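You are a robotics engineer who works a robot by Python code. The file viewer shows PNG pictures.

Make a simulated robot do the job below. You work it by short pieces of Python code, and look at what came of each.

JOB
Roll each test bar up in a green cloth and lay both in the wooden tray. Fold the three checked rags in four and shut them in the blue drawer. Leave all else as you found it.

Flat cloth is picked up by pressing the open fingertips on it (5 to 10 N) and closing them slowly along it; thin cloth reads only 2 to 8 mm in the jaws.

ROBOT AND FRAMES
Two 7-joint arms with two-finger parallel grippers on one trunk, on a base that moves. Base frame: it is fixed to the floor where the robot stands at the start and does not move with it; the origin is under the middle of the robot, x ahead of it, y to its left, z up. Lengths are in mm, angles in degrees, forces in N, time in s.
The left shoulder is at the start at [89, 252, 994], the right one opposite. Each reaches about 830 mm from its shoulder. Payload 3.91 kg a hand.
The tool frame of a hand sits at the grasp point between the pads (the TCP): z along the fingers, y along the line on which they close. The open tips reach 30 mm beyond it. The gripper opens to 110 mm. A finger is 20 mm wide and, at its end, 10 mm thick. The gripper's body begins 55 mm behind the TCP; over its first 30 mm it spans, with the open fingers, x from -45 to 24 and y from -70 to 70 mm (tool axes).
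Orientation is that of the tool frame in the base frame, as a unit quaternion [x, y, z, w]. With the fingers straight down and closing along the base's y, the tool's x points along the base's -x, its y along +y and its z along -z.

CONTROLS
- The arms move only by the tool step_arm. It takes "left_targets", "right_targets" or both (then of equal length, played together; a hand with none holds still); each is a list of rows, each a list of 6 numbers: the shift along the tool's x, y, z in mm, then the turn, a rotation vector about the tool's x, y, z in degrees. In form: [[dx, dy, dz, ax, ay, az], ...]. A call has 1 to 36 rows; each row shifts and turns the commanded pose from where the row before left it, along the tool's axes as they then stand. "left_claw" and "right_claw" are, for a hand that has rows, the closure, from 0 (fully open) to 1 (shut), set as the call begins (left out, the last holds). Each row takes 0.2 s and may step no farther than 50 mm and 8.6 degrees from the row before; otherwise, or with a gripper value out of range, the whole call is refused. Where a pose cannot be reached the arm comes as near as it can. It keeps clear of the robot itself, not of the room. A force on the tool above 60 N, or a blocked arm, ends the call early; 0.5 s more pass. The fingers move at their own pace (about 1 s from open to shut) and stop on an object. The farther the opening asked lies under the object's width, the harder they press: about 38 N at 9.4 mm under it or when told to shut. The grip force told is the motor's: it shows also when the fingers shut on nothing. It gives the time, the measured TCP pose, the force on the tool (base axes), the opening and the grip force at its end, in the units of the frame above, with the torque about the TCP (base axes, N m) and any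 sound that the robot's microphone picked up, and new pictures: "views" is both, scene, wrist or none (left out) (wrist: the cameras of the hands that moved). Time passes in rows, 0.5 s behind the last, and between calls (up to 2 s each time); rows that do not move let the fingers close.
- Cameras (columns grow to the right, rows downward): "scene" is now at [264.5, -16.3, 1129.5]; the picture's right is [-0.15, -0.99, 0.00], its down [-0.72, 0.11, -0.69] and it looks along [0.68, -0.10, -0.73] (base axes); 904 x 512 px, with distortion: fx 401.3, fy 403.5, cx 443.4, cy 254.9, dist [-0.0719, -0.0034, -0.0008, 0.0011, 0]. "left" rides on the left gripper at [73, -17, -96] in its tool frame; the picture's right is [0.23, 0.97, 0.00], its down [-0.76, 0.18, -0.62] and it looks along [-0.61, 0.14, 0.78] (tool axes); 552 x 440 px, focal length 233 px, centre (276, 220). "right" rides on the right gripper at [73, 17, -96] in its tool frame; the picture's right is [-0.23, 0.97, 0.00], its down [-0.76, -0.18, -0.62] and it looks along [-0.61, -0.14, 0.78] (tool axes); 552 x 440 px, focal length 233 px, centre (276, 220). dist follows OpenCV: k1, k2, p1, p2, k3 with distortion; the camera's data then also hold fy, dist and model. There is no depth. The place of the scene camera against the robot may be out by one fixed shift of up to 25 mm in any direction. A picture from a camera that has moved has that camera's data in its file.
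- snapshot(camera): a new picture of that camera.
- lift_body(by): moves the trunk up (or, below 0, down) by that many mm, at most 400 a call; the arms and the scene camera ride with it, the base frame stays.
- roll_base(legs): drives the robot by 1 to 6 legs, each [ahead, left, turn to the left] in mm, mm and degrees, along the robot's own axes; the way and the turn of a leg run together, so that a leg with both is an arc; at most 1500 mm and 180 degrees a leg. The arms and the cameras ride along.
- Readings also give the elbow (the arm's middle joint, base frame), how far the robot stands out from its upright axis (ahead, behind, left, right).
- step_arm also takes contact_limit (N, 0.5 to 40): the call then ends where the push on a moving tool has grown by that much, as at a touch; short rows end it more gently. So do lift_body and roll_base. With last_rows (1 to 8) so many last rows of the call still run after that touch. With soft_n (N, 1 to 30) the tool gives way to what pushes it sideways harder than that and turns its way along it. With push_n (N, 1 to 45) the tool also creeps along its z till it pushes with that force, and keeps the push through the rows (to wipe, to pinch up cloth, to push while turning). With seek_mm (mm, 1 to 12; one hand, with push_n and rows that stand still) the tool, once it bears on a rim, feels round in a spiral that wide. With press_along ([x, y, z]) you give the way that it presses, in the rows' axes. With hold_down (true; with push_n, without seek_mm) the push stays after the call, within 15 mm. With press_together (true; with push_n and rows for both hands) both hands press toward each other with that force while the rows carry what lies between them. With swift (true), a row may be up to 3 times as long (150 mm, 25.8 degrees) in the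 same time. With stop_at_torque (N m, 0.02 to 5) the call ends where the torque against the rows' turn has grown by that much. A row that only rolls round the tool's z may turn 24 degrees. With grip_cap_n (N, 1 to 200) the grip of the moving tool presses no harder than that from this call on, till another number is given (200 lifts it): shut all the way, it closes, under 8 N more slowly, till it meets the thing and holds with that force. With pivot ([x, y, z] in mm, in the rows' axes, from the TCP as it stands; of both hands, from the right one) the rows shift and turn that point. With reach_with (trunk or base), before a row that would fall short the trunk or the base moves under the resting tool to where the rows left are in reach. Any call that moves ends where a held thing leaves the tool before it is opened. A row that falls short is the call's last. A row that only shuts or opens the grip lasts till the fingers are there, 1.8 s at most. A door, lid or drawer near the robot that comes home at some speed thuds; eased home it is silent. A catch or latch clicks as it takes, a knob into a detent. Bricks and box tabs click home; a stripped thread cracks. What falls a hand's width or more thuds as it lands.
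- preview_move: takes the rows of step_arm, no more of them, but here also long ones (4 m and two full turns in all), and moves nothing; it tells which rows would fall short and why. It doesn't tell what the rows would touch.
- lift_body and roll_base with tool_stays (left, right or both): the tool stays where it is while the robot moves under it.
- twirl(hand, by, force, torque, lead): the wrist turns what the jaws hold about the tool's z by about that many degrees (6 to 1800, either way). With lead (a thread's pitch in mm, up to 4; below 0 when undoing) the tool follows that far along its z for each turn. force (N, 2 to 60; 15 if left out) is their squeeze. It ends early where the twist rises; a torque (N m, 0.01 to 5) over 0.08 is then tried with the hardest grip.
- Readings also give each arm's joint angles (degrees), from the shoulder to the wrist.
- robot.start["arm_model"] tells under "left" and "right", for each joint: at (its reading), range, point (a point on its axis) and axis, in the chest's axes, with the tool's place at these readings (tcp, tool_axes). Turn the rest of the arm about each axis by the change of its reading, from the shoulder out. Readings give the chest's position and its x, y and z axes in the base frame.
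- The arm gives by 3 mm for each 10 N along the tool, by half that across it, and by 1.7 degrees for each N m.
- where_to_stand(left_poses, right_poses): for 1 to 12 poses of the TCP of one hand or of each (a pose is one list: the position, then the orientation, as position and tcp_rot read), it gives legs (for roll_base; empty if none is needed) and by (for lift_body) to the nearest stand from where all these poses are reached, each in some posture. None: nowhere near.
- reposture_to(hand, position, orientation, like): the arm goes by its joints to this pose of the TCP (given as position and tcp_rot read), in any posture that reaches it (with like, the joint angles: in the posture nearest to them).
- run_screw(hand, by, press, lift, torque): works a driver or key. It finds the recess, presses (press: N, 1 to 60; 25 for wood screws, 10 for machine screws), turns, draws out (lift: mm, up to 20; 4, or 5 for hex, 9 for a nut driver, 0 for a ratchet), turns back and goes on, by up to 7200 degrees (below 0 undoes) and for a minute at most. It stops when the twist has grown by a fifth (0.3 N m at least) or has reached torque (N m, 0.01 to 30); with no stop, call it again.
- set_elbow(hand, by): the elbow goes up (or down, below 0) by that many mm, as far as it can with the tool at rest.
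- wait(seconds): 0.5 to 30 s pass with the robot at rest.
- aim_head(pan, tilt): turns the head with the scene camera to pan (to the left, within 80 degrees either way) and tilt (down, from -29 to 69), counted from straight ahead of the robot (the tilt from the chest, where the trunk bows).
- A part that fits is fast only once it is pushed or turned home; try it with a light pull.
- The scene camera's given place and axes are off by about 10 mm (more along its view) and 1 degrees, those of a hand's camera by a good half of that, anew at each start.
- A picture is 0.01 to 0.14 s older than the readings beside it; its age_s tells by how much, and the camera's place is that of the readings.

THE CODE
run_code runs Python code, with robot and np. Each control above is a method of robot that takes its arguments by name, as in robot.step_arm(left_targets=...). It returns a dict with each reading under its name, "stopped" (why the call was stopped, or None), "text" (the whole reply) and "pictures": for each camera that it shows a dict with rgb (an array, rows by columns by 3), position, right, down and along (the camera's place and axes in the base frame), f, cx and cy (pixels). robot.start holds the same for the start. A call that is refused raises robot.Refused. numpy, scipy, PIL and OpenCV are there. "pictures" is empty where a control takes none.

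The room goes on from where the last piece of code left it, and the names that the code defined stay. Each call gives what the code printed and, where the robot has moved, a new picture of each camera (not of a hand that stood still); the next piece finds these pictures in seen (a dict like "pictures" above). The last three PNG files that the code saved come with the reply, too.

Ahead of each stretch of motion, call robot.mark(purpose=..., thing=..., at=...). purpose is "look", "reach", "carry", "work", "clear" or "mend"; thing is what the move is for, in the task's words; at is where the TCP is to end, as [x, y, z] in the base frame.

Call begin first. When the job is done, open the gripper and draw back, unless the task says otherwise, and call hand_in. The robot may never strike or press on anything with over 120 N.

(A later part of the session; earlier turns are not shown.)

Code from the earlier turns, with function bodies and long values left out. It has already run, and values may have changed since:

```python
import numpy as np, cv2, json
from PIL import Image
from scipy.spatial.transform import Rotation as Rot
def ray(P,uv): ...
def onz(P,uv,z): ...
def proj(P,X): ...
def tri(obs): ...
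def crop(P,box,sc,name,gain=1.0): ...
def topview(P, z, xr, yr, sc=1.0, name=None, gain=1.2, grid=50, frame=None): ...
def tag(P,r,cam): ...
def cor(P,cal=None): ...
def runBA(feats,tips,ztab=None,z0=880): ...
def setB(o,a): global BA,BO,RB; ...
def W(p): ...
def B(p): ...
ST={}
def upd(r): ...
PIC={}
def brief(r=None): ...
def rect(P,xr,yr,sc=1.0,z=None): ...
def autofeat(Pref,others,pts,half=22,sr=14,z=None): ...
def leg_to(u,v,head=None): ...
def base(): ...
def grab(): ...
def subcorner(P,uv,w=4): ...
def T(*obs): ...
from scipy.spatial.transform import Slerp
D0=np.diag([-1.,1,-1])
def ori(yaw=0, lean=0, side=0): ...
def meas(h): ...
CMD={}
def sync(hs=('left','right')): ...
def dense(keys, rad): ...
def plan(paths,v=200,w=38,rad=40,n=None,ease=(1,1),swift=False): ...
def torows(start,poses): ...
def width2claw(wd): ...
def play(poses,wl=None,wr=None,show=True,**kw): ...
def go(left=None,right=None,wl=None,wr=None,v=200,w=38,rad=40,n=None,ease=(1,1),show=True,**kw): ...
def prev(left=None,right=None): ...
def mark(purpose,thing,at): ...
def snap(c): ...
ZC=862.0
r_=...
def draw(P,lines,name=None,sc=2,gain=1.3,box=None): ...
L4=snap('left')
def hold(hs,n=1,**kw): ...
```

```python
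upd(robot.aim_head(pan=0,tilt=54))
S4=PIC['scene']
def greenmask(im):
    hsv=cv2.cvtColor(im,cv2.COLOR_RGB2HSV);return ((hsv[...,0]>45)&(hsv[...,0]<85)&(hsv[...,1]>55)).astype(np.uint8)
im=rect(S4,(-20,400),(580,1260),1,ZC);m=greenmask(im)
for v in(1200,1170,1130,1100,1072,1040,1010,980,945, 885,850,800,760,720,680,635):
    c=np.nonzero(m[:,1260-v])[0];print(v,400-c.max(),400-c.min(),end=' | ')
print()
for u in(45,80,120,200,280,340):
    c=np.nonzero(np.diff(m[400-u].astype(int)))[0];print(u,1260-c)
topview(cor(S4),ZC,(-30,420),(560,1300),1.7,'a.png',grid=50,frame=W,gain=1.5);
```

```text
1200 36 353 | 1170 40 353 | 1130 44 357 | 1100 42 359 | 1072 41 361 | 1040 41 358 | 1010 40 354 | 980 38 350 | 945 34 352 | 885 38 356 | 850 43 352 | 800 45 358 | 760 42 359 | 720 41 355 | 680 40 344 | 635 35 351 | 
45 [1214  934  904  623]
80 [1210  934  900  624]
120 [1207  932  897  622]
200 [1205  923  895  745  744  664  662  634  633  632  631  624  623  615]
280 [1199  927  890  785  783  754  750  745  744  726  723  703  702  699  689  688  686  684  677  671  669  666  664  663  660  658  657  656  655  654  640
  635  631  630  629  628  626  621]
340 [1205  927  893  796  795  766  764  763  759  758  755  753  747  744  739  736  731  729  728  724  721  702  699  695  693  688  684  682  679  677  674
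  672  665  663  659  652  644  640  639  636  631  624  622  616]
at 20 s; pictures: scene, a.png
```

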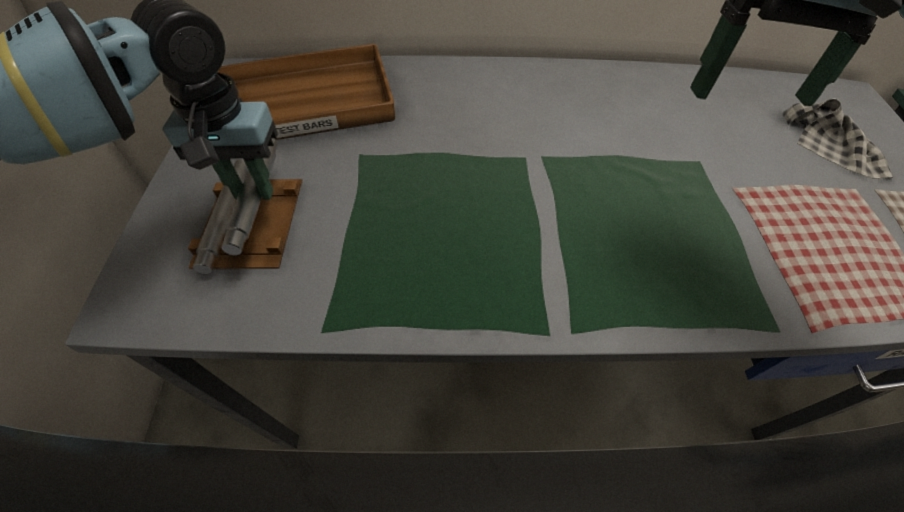

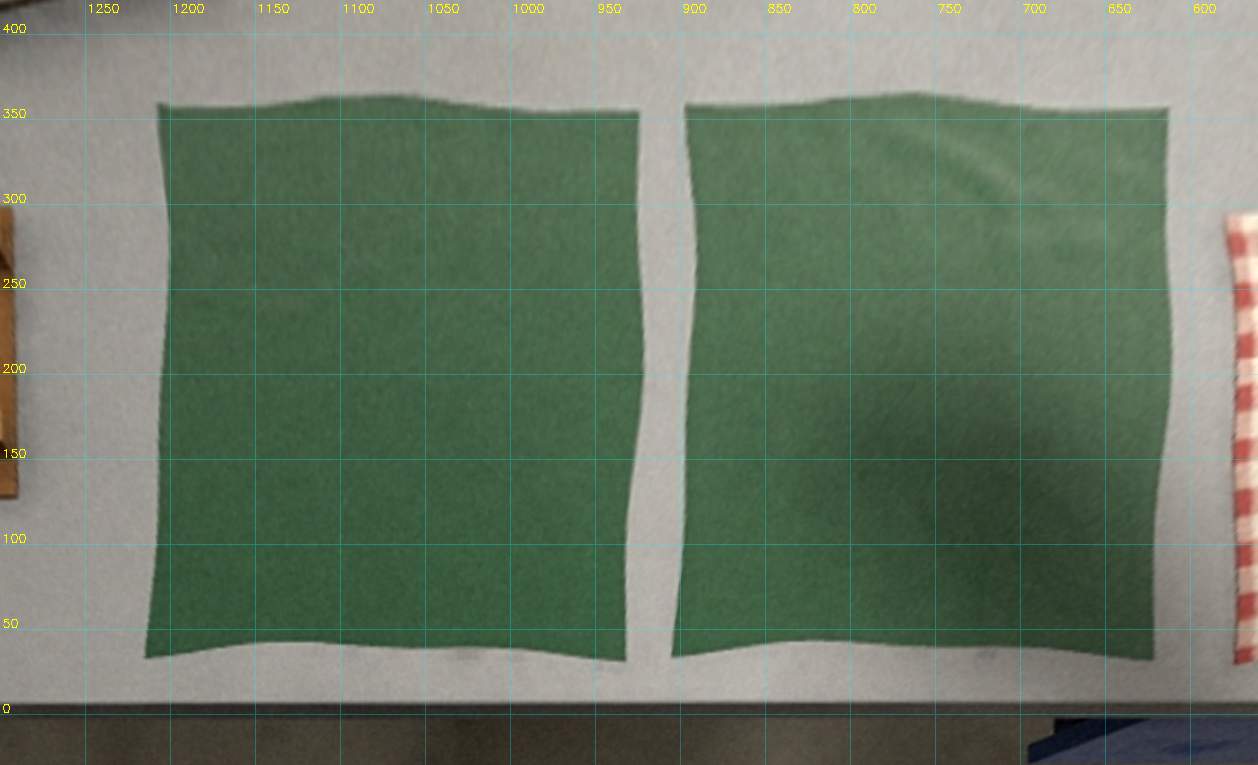

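```python
mark("carry","first test bar",[141,1069,895])
go(left=[([190,1230,965],ori(-25)),([141,1069,945],ori(-90.7)),([141,1069,906],ori(-90.7))],v=170,w=38)
r=go(left=[([141,1069,888],ori(-90.7))],v=15,ease=(0,0),contact_limit=6)
```

```text
t=23.4 stop=None
 left B=[ 141.  1068.7  905.5] z=[   0.    0. -100.] y=[100.  -1.   0.] F=[-0.2  0.1 -9.4] w=28.9 g=37.1 q=[100.  13. -95.  86.  81. -83. -16.]
 right B=[ 176.1  749.7 1133.2] z=[   1.    1. -100.] y=[ -0. 100.   1.] F=[-0.   0.1  0.2] w=109.9 g=0.0 q=[ 105.   47.  -61.   92.   88. -115.   44.]
  err left [-0.  -0.3 -0.5] 0.4 rows 15
  TEXT ["left joints allow a turn about the tool's z of: [150.0, -190.0]"]
t=25.0 stop=stopped in row 5 (left hand): the force on the tool changed by as much as was asked; the commanded pose now lies on the row's line, as far along as the tool got
 left B=[ 141.6 1068.8  899.1] z=[   0.    0. -100.] y=[100.  -2.   0.] F=[-0.5  0.1 -8. ] w=28.9 g=38.0 q=[100.  13. -95.  86.  80. -82. -17.]
 right B=[ 175.8  749.8 1133.2] z=[   1.    1. -100.] y=[ -0. 100.   1.] F=[-0.3 -0.1  0.2] w=109.9 g=0.1 q=[ 105.   47.  -61.   92.   88. -115.   44.]
  err left [0. 0. 0.] 0.0 rows 7
  TEXT ["left joints allow a turn about the tool's z of: [150.0, -190.0]", "stopped in row 5 (left hand): the force on the tool changed by as much as was asked; the commanded pose now lies on the row's line, as far along as the tool got"]
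at 25 s; pictures: scene, left
```

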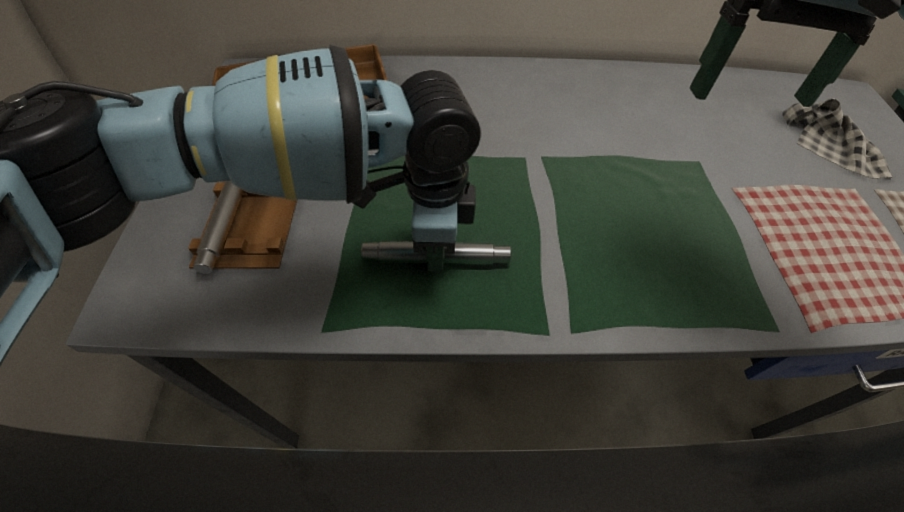

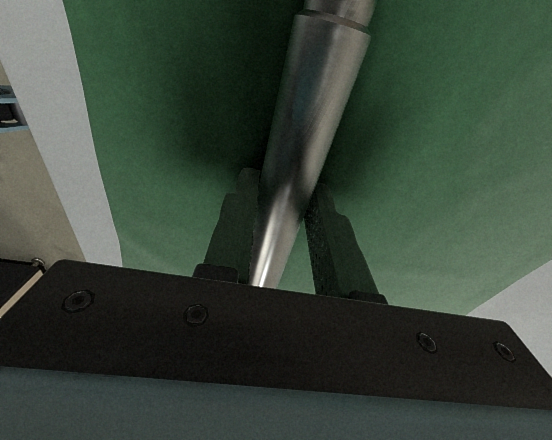

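```python
p,R=CMD['left']
go(left=[([141.5,1069,896.6],ori(-90.7))],n=2)
mark("clear","first test bar",[120,1100,945])
hold(['left'],1,wl=36)
L5=snap('left');S5=snap('scene')
```

```text
t=25.6 stop=None
 left B=[ 141.  1068.8  898.4] z=[   1.    0. -100.] y=[100.  -2.   1.] F=[ 0.7  0.3 -3.6] w=28.9 g=37.7 q=[100.  13. -95.  86.  80. -82. -17.]
 right B=[ 175.7  749.9 1133.4] z=[   1.    1. -100.] y=[ -0. 100.   1.] F=[-0.2  0.   0.1] w=109.9 g=0.0 q=[ 105.   47.  -61.   92.   88. -115.   44.]
  err left [-0.5 -0.2  1.8] 0.4 rows 2
  TEXT ["left joints allow a turn about the tool's z of: [150.0, -190.0]"]
t=26.5 stop=None
 left B=[ 141.4 1068.8  898.8] z=[   0.   -0. -100.] y=[100.  -2.   0.] F=[-0.4  0.1  0. ] w=35.9 g=0.0 q=[100.  13. -95.  86.  80. -82. -17.]
 right B=[ 175.6  749.8 1133.2] z=[   1.    1. -100.] y=[ -0. 100.   1.] F=[-0.1 -0.   0. ] w=109.9 g=0.0 q=[ 105.   47.  -61.   92.   88. -115.   44.]
  err left [-0.1 -0.2  2.2] 0.2 rows 1
  TEXT ["left joints allow a turn about the tool's z of: [150.0, -190.0]"]
at 27 s; pictures: scene, left
```

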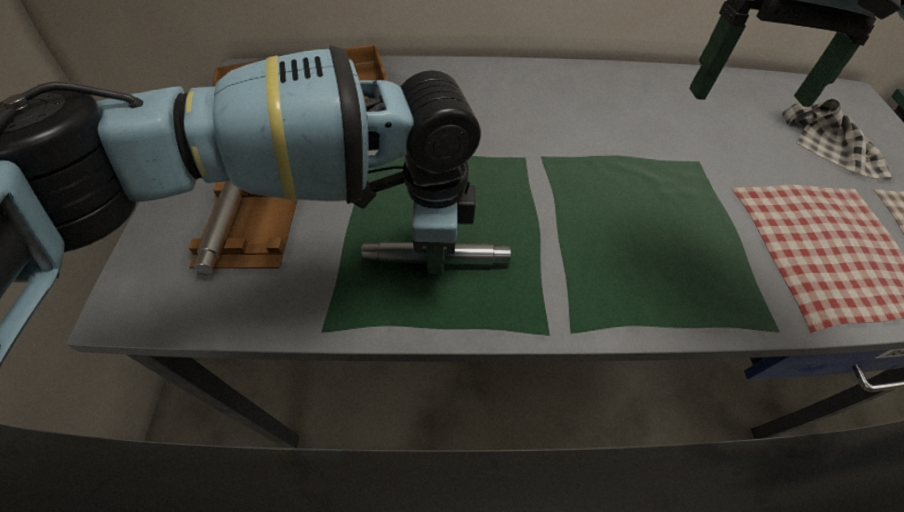

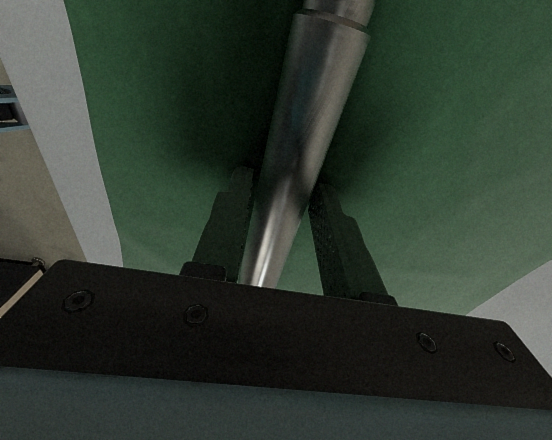

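```python
sync()
mark("reach","green cloth",[66,1134,905])
go(left=[([141,1069,945],ori(-90.7)),([105,1105,950],ori(-90.5)),([66,1134,935],ori(-90)),([66,1134,908],ori(-90))],
   right=[([150,820,1060],ori(30)),([100,940,990],ori(70)),([64,1004,945],ori(90)),([64,1004,908],ori(90))],wl=40,wr=40,v=200,rad=30)
S,L,R=snap('scene'),snap('left'),snap('right')
ims=[topview(cor(P),ZC,(0,200),(900,1240),2,None,grid=20,frame=W,gain=1.8) for P in(L,R)]
Image.fromarray(np.vstack(ims)).save('a.png')
```

```text
t=30.0 stop=None
 left B=[  65.3 1134.6  905.6] z=[  -0.    0. -100.] y=[100.   0.  -0.] F=[-0.1  0.1  0.1] w=40.0 g=0.1 q=[100.  27. -96. 111.  78. -83.  -6.]
 right B=[  64.7 1004.4  907.7] z=[   0.   -0. -100.] y=[-100.   -0.   -0.] F=[0. 0. 0.] w=40.0 g=0.0 q=[ 94.  23. -90. 108.  74. -89.  -4.]
  err left [-0.7  0.6 -2.4] 0.1 rows 15
  err right [ 0.7  0.4 -0.3] 0.1 rows 15
  TEXT ["left joints allow a turn about the tool's z of: [160.0, -180.0]", "right joints allow a turn about the tool's z of: [190.0, -170.0]"]
at 30 s; pictures: scene, right, left, a.png
```

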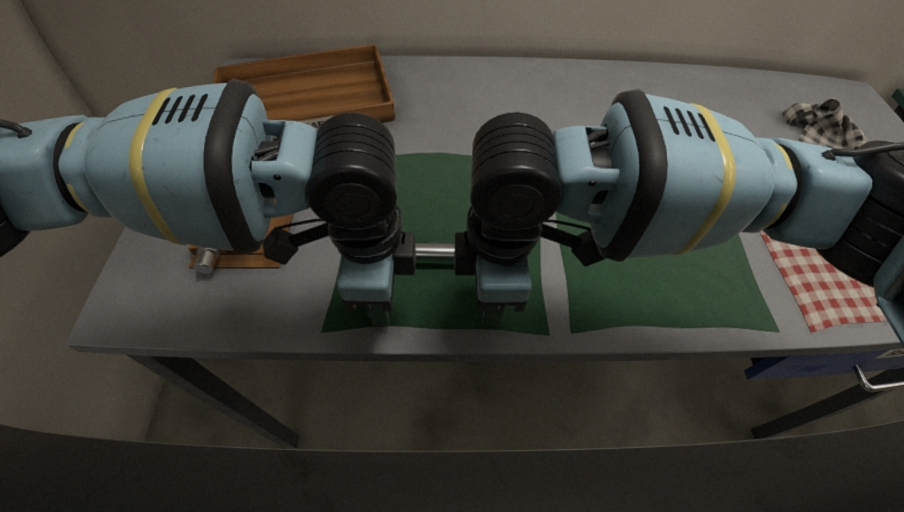

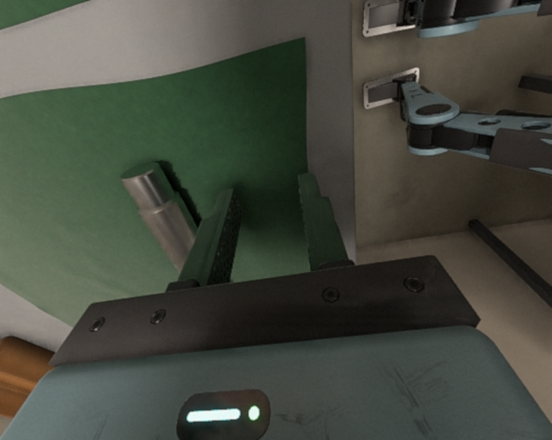

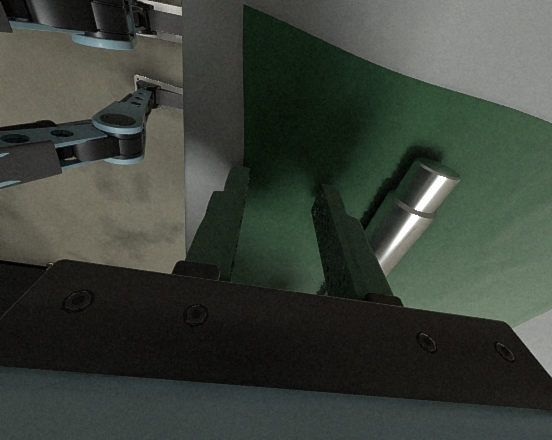

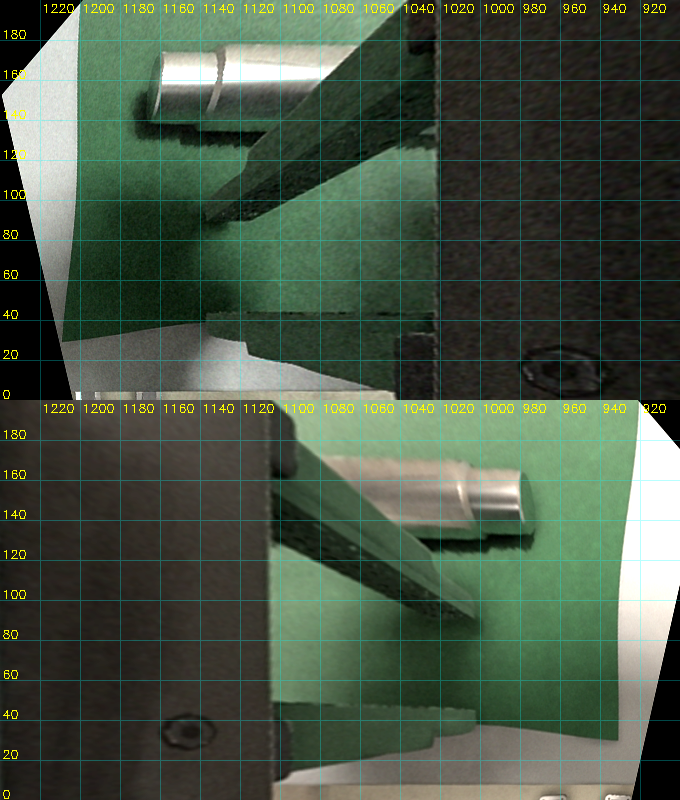

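```python
sync()
mark("reach","green cloth",[65,1134,893])
go(left=[([65,1134,897],ori(-90))],right=[([64,1004,897],ori(90))],n=2,ease=(0,0))
hold(['left','right'],4,push_n=7)
```

```text
t=30.6 stop=None
 left B=[  65.  1133.4  897.1] z=[  -0.    0. -100.] y=[100.   0.  -0.] F=[-0.3  0.1 -0.3] w=40.0 g=0.1 q=[ 99.  27. -97. 110.  77. -82.  -6.]
 right B=[  63.3 1003.7  897.3] z=[   0.   -0. -100.] y=[-100.   -0.   -0.] F=[0.  0.  0.2] w=40.0 g=0.0 q=[ 93.  23. -90. 108.  73. -88.  -4.]
  err left [ 0.  -0.6  0.1] 0.3 rows 2
  err right [-0.7 -0.3  0.3] 0.2 rows 2
  TEXT ["left joints allow a turn about the tool's z of: [170.0, -190.0]", "right joints allow a turn about the tool's z of: [190.0, -170.0]"]
t=31.7 stop=None
 left B=[  65.1 1133.1  894.2] z=[   0.    0. -100.] y=[100.   0.   0.] F=[-0.8  1.8  7.6] w=39.6 g=0.0 q=[ 99.  27. -97. 110.  76. -82.  -6.]
 right B=[  63.3 1004.   892.6] z=[   0.   -0. -100.] y=[-100.   -0.   -0.] F=[ 0.2 -1.9 10.7] w=40.0 g=0.1 q=[ 93.  23. -91. 108.  73. -88.  -5.]
  err left [0. 0. 0.] 0.0 rows 4
  err right [0. 0. 0.] 0.0 rows 4
  TEXT ["left joints allow a turn about the tool's z of: [170.0, -190.0]", "right joints allow a turn about the tool's z of: [190.0, -170.0]"]
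at 32 s; pictures: scene, right, left
```

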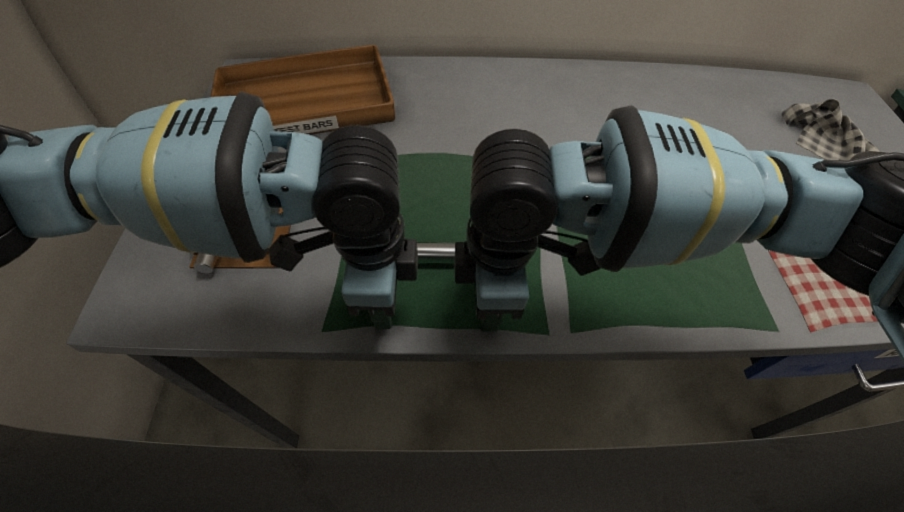

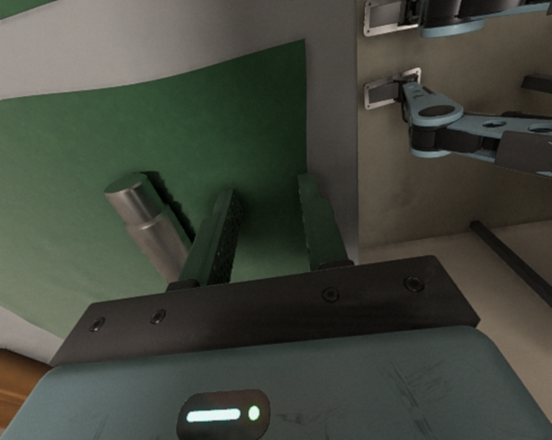

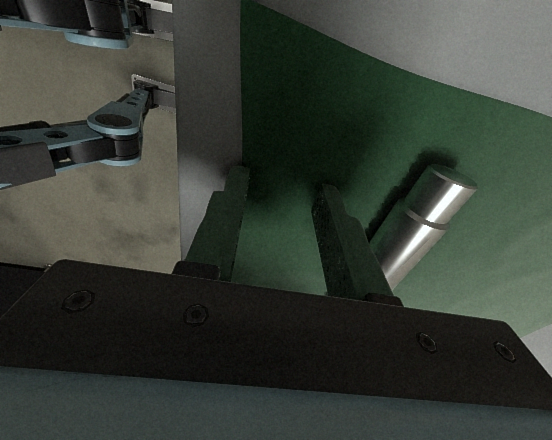

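```python
mark("work","green cloth",[82,1133,894])
def shift(h,d,R=None): return (CMD[h][0]+np.array(d,float),CMD[h][1] if R is None else R)
poses={h:[shift(h,[x,0,0]) for x in(7,13,17,17,17)] for h in('left','right')}
r=play(poses,wl=0,wr=0,push_n=7,grip_cap_n=35)
```

```text
t=33.2 stop=None
 left B=[  81.4 1132.8  895. ] z=[   0.   -1. -100.] y=[100.   1.   0.] F=[-1.6 -0.4  7.6] w=1.9 g=37.5 q=[ 99.  26. -96. 106.  77. -82.  -8.]
 right B=[  80.1 1004.4  893. ] z=[   0.    0. -100.] y=[-100.   -0.   -0.] F=[-0.5 -0.1  6.8] w=2.2 g=6.1 q=[ 93.  22. -90. 104.  73. -88.  -8.]
  err left [0. 0. 0.] 0.0 rows 5
  err right [0. 0. 0.] 0.0 rows 5
  TEXT ["left joints allow a turn about the tool's z of: [160.0, -190.0]", "right joints allow a turn about the tool's z of: [190.0, -160.0]"]
at 33 s; pictures: scene, right, left
```

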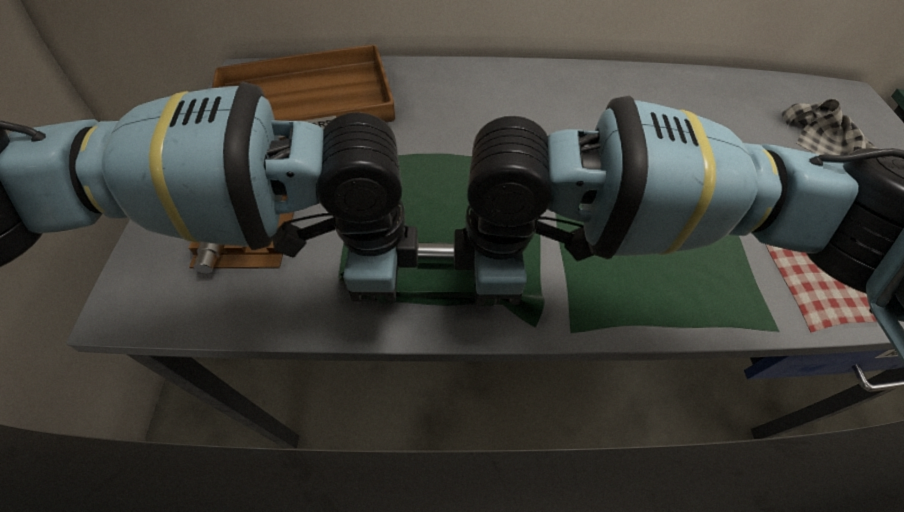

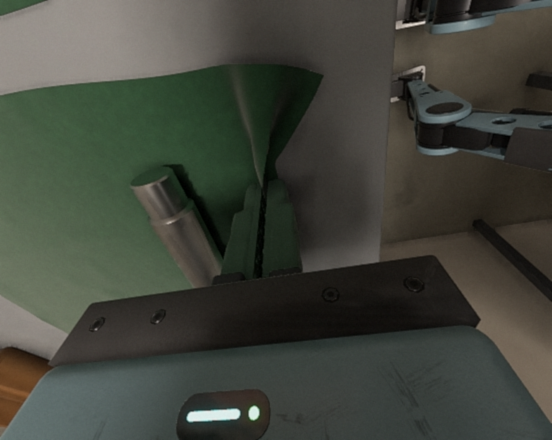

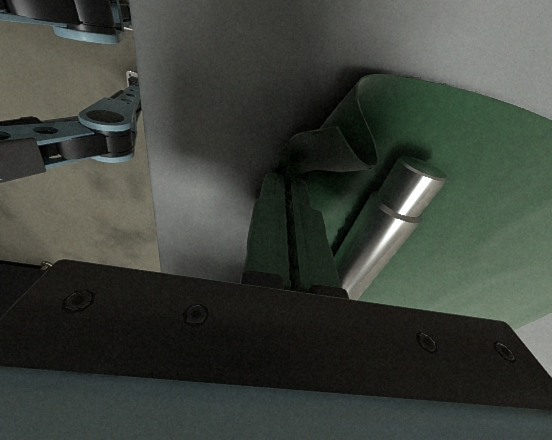

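```python
S,L,R=snap('scene'),snap('left'),snap('right')
crop(L,(220,40,480,260),4,'a.png',2.2)
crop(R,(110,30,370,250),4,'b.png',2.0)
crop(S,(310,220,570,350),4,'c.png',2.2)
```

```text
at 34 s; pictures: a.png, b.png, c.png
```

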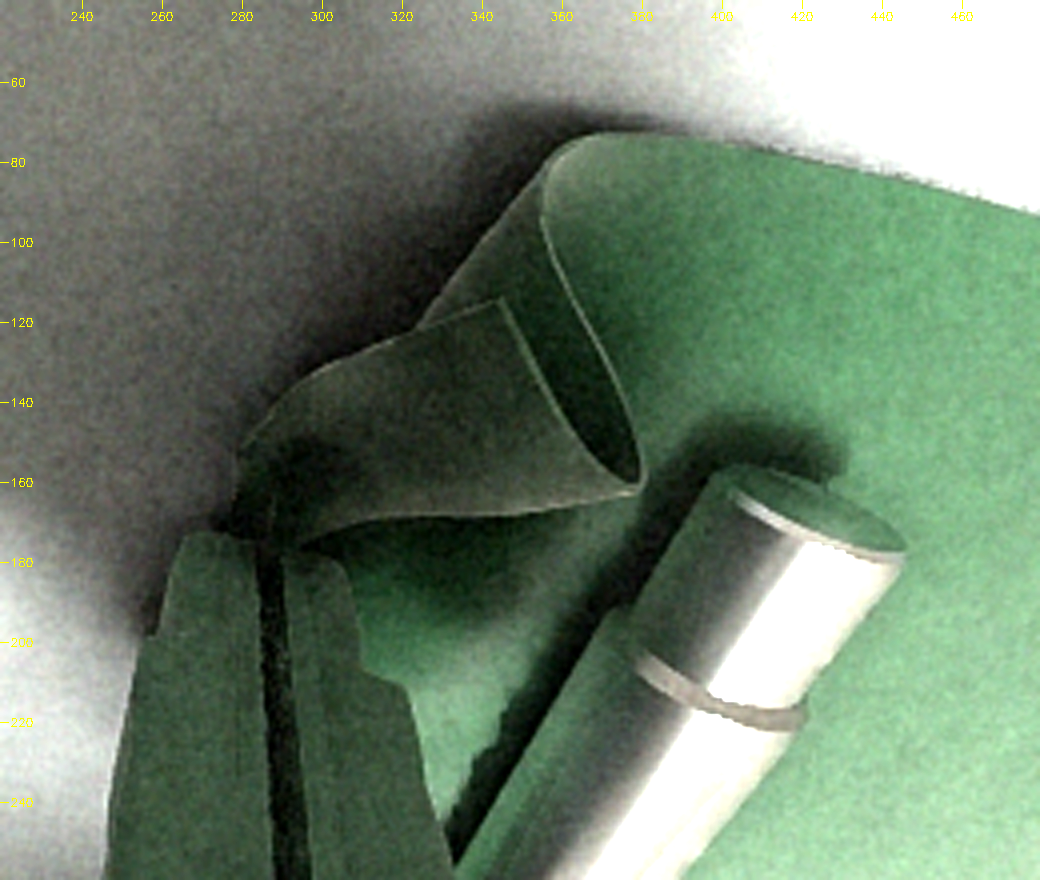

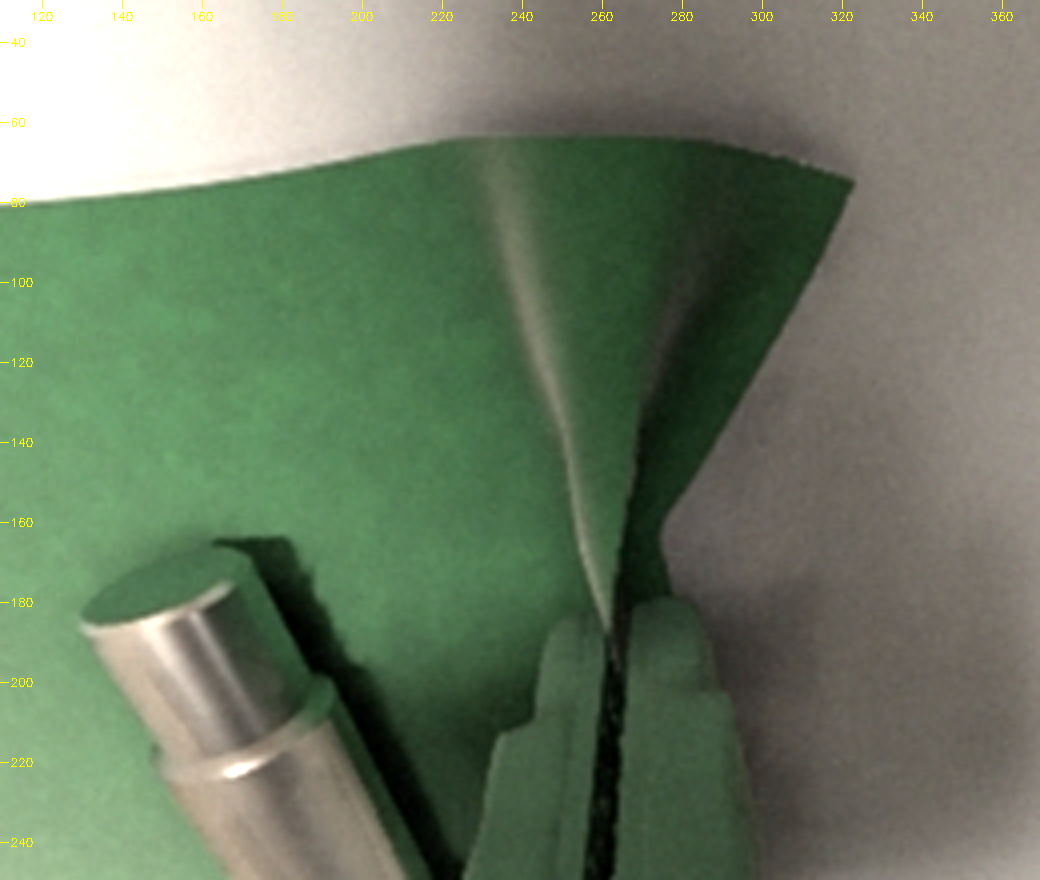

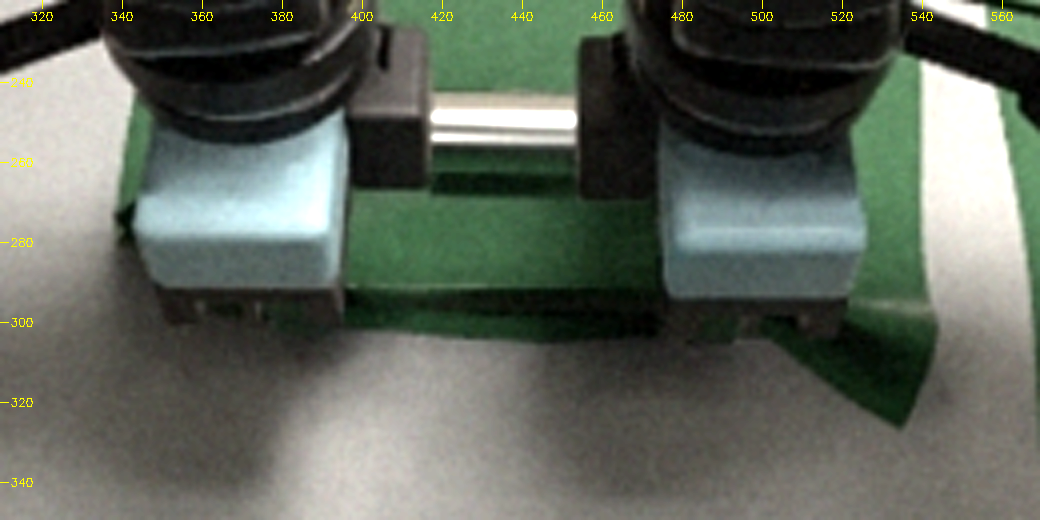

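```python
ZC=863.5
def tipk(p,R): return (np.array(p,float)-30*R[:,2],R)
YAW={'left':-90,'right':90}
def arc(h,v,pts,C): return [tipk([C[0]+a,v,C[1]+b],ori(YAW[h],l)) for a,b,l in pts]
C=(141,879)
pts=[(-54,2,0),(-42,20,6),(-28,29,12),(-14,32,18),(0,28,24),(10,22,30)]
mark("work","green cloth",[166,1133,927])
CMD['left']=(CMD['left'][0]-[0,0,2],ori(-90));CMD['right']=(CMD['right'][0]-[0,0,2],ori(90))
go(left=arc('left',1133,pts,C),right=arc('right',1004,pts,C),v=70,w=25,rad=10)
S,L,R=snap('scene'),snap('left'),snap('right')
def pair(name='a.png',g=2.0,bl=(130,10,430,270),br=(120,10,420,270),sc=3):
    crop(PIC['left'],bl,sc,'l.png',g);crop(PIC['right'],br,sc,'r.png',g)
    im=np.hstack([np.array(Image.open('l.png')),np.array(Image.open('r.png'))]);import os;os.remove('l.png');os.remove('r.png')
    Image.fromarray(im).save(name)
pair()
```

```text
t=36.1 stop=None
 left B=[ 166.4 1133.9  926. ] z=[-50.  -1. -87.] y=[ 87.   0. -50.] F=[ 0.7 -1.6  0.2] w=1.9 g=38.3 q=[  99.   10.  -89.   56.  104. -103.  -42.]
 right B=[ 166.4 1003.4  926.7] z=[-50.   0. -86.] y=[-86.  -0.  50.] F=[-0.8  2.8  0.1] w=2.2 g=6.3 q=[  96.    6.  -83.   53.   98. -106.  -41.]
  err left [ 0.4  0.9 -1. ] 0.6 rows 10
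  err right [ 0.4 -0.6 -0.3] 0.3 rows 10
  TEXT ["left joints allow a turn about the tool's z of: [130.0, -220.0]", "right joints allow a turn about the tool's z of: [210.0, -130.0]"]
at 36 s; pictures: scene, right, left, a.png
```

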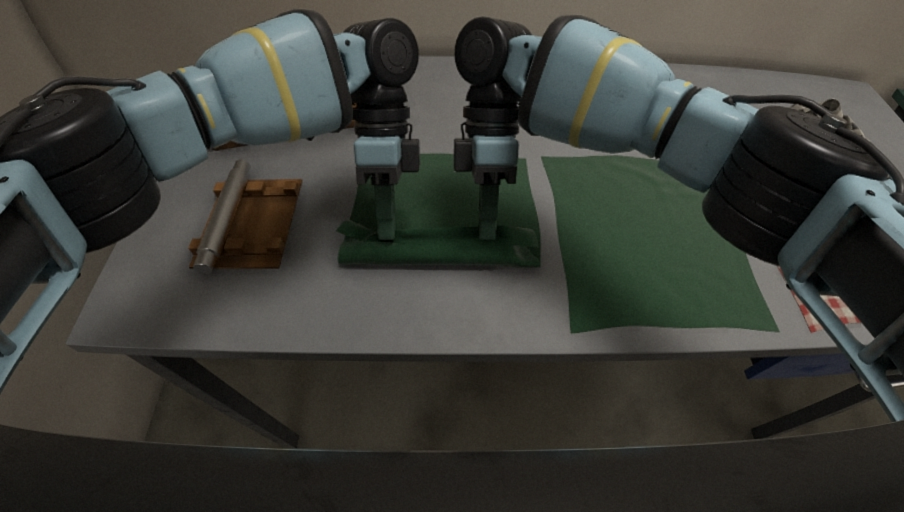

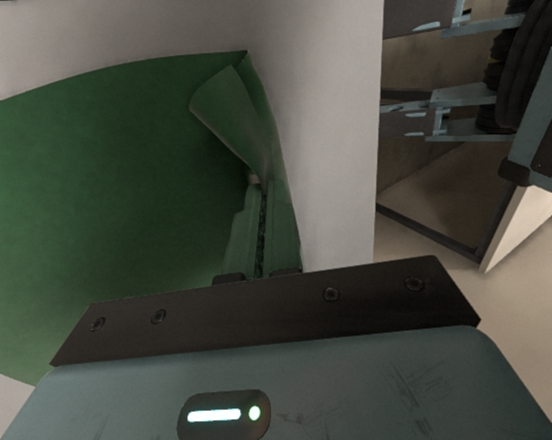

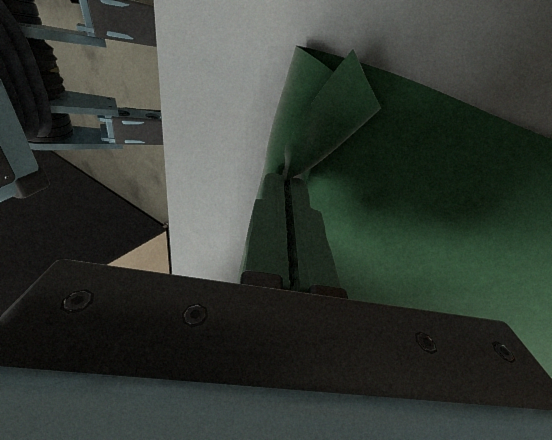

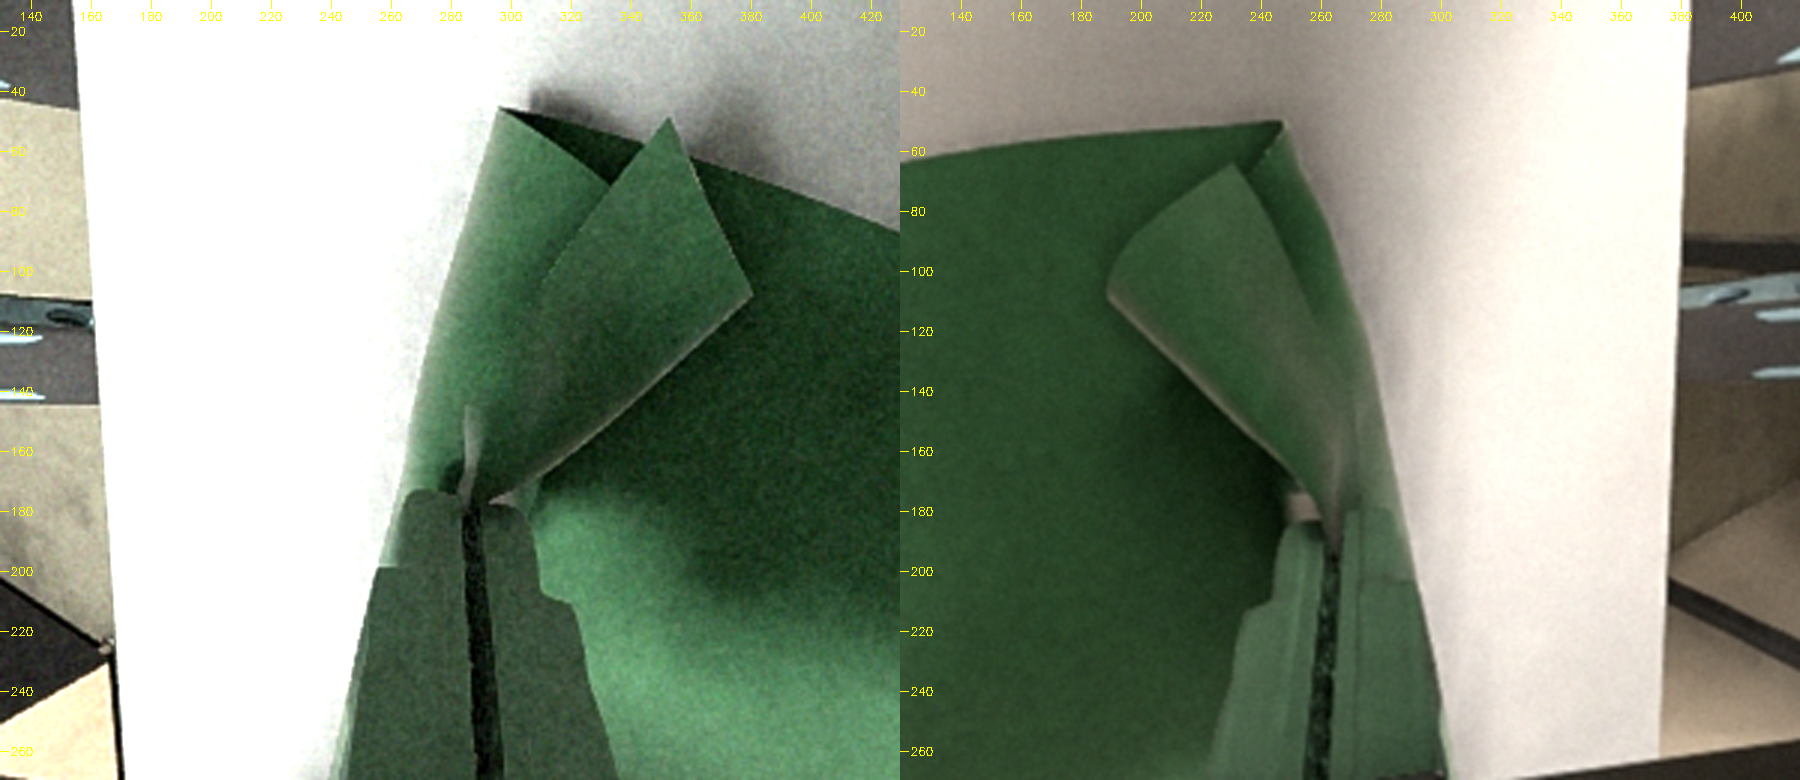

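```python
crop(S,(320,170,560,290),5,'a.png',2.2)
ims=[topview(cor(P),880,(80,240),(900,1240),3,None,grid=20,frame=W,gain=1.8) for P in(S,L,R)]
Image.fromarray(np.vstack(ims)).save('b.png')
print(T((S,(339,266)),(L,(296,45))),T((S,(540,266)),(R,(247,50))))
print(T((S,(336.5,230)),(L,(352,49))),T((S,(347,220)),(L,(380,108))))
```

```text
(array([ 124.6, 1201.6,  872.1]), [array([ 1.4, -0.2]), array([-0. , -4.5])]) (array([128.5, 930.9, 868.9]), [array([0.8, 0.1]), array([-0. ,  2.3])])
(array([ 162.2, 1205.4,  901.8]), [array([ 1. , -0.1]), array([ 0.4, -4.2])]) (array([ 180.3, 1191.9,  902.4]), [array([ 2.2, -0.8]), array([ 0.6, -9. ])])
at 36 s; pictures: a.png, b.png
```

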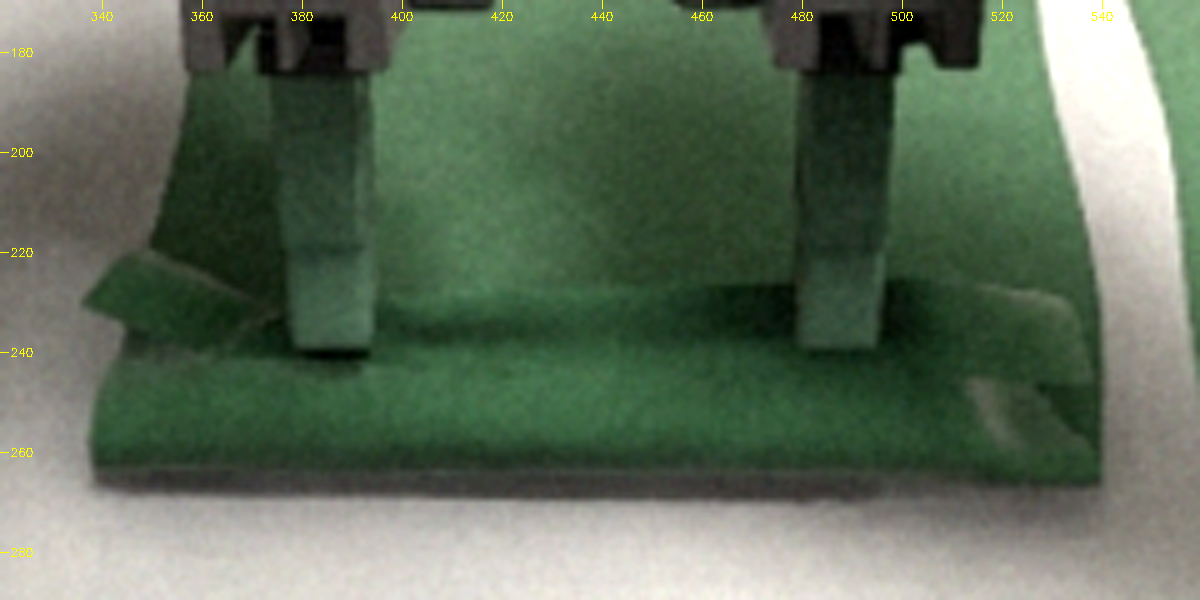

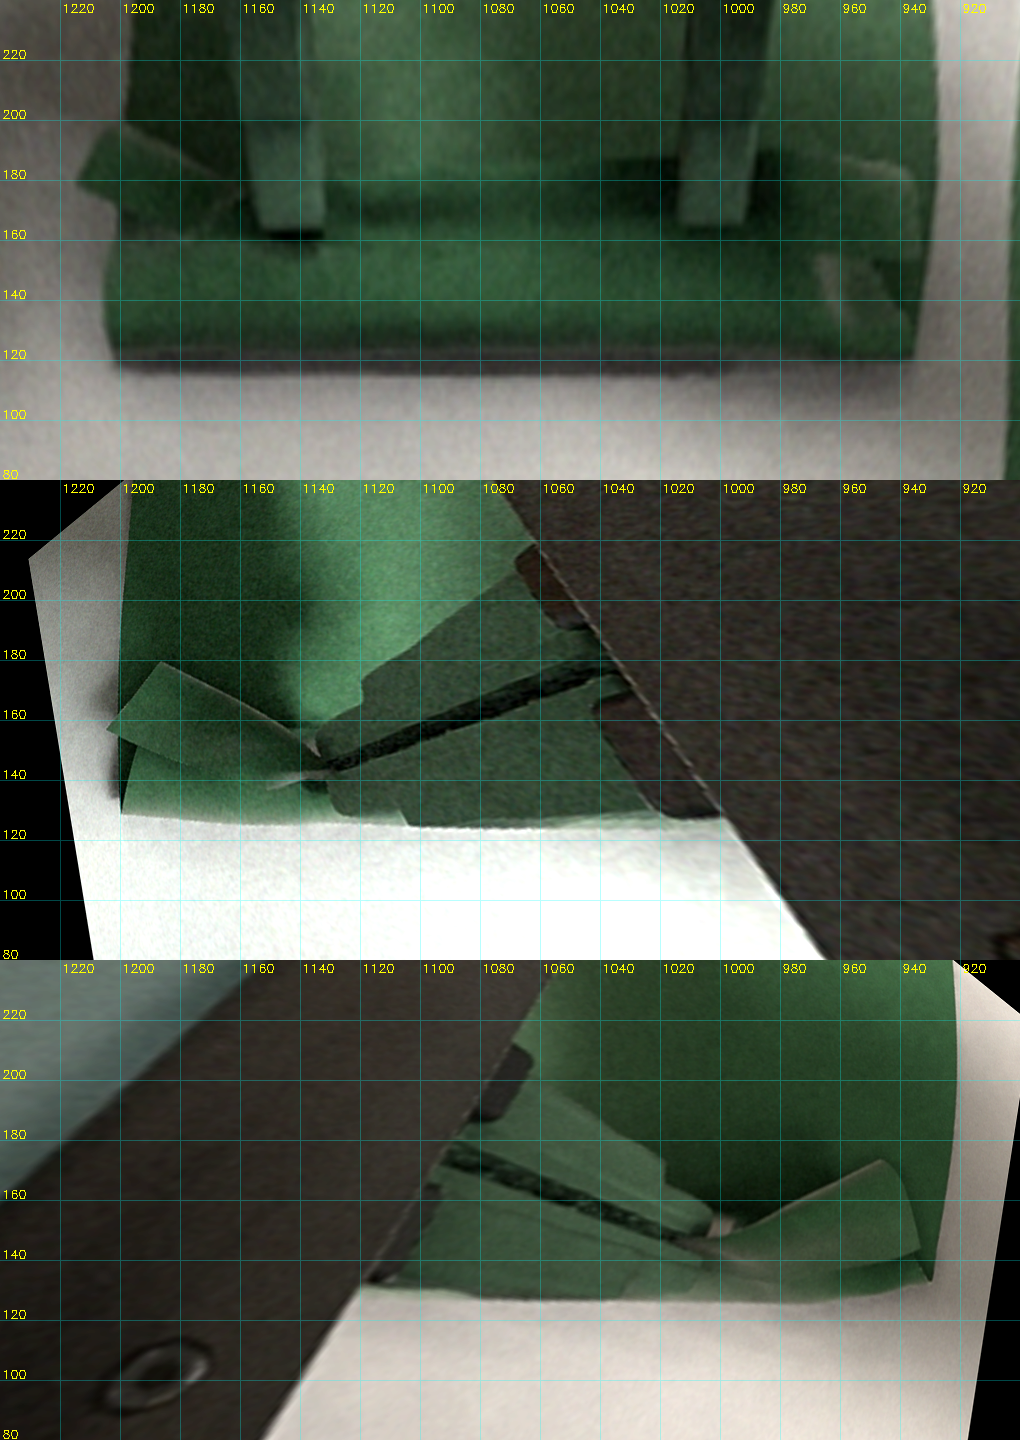

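```python
mark("work","green cloth",[166,1133,927])
hold(['left'],3,wl=44)
S,L,R=snap('scene'),snap('left'),snap('right')
pair();crop(S,(320,170,560,290),5,'b.png',2.2)
```

```text
t=37.4 stop=None
 left B=[ 166.4 1134.5  926.1] z=[-50.  -1. -87.] y=[ 87.   0. -50.] F=[ 0.8  1.  -0.1] w=43.7 g=0.0 q=[  99.   10.  -89.   56.  104. -103.  -42.]
 right B=[ 166.3 1002.9  926.4] z=[-50.   0. -87.] y=[-87.   0.  50.] F=[-0.7  0.3  0.2] w=2.2 g=6.1 q=[  96.    6.  -83.   53.   98. -106.  -40.]
  err left [ 0.4  1.5 -0.9] 0.6 rows 3
  TEXT ["left joints allow a turn about the tool's z of: [130.0, -220.0]"]
at 37 s; pictures: scene, left, a.png, b.png
```

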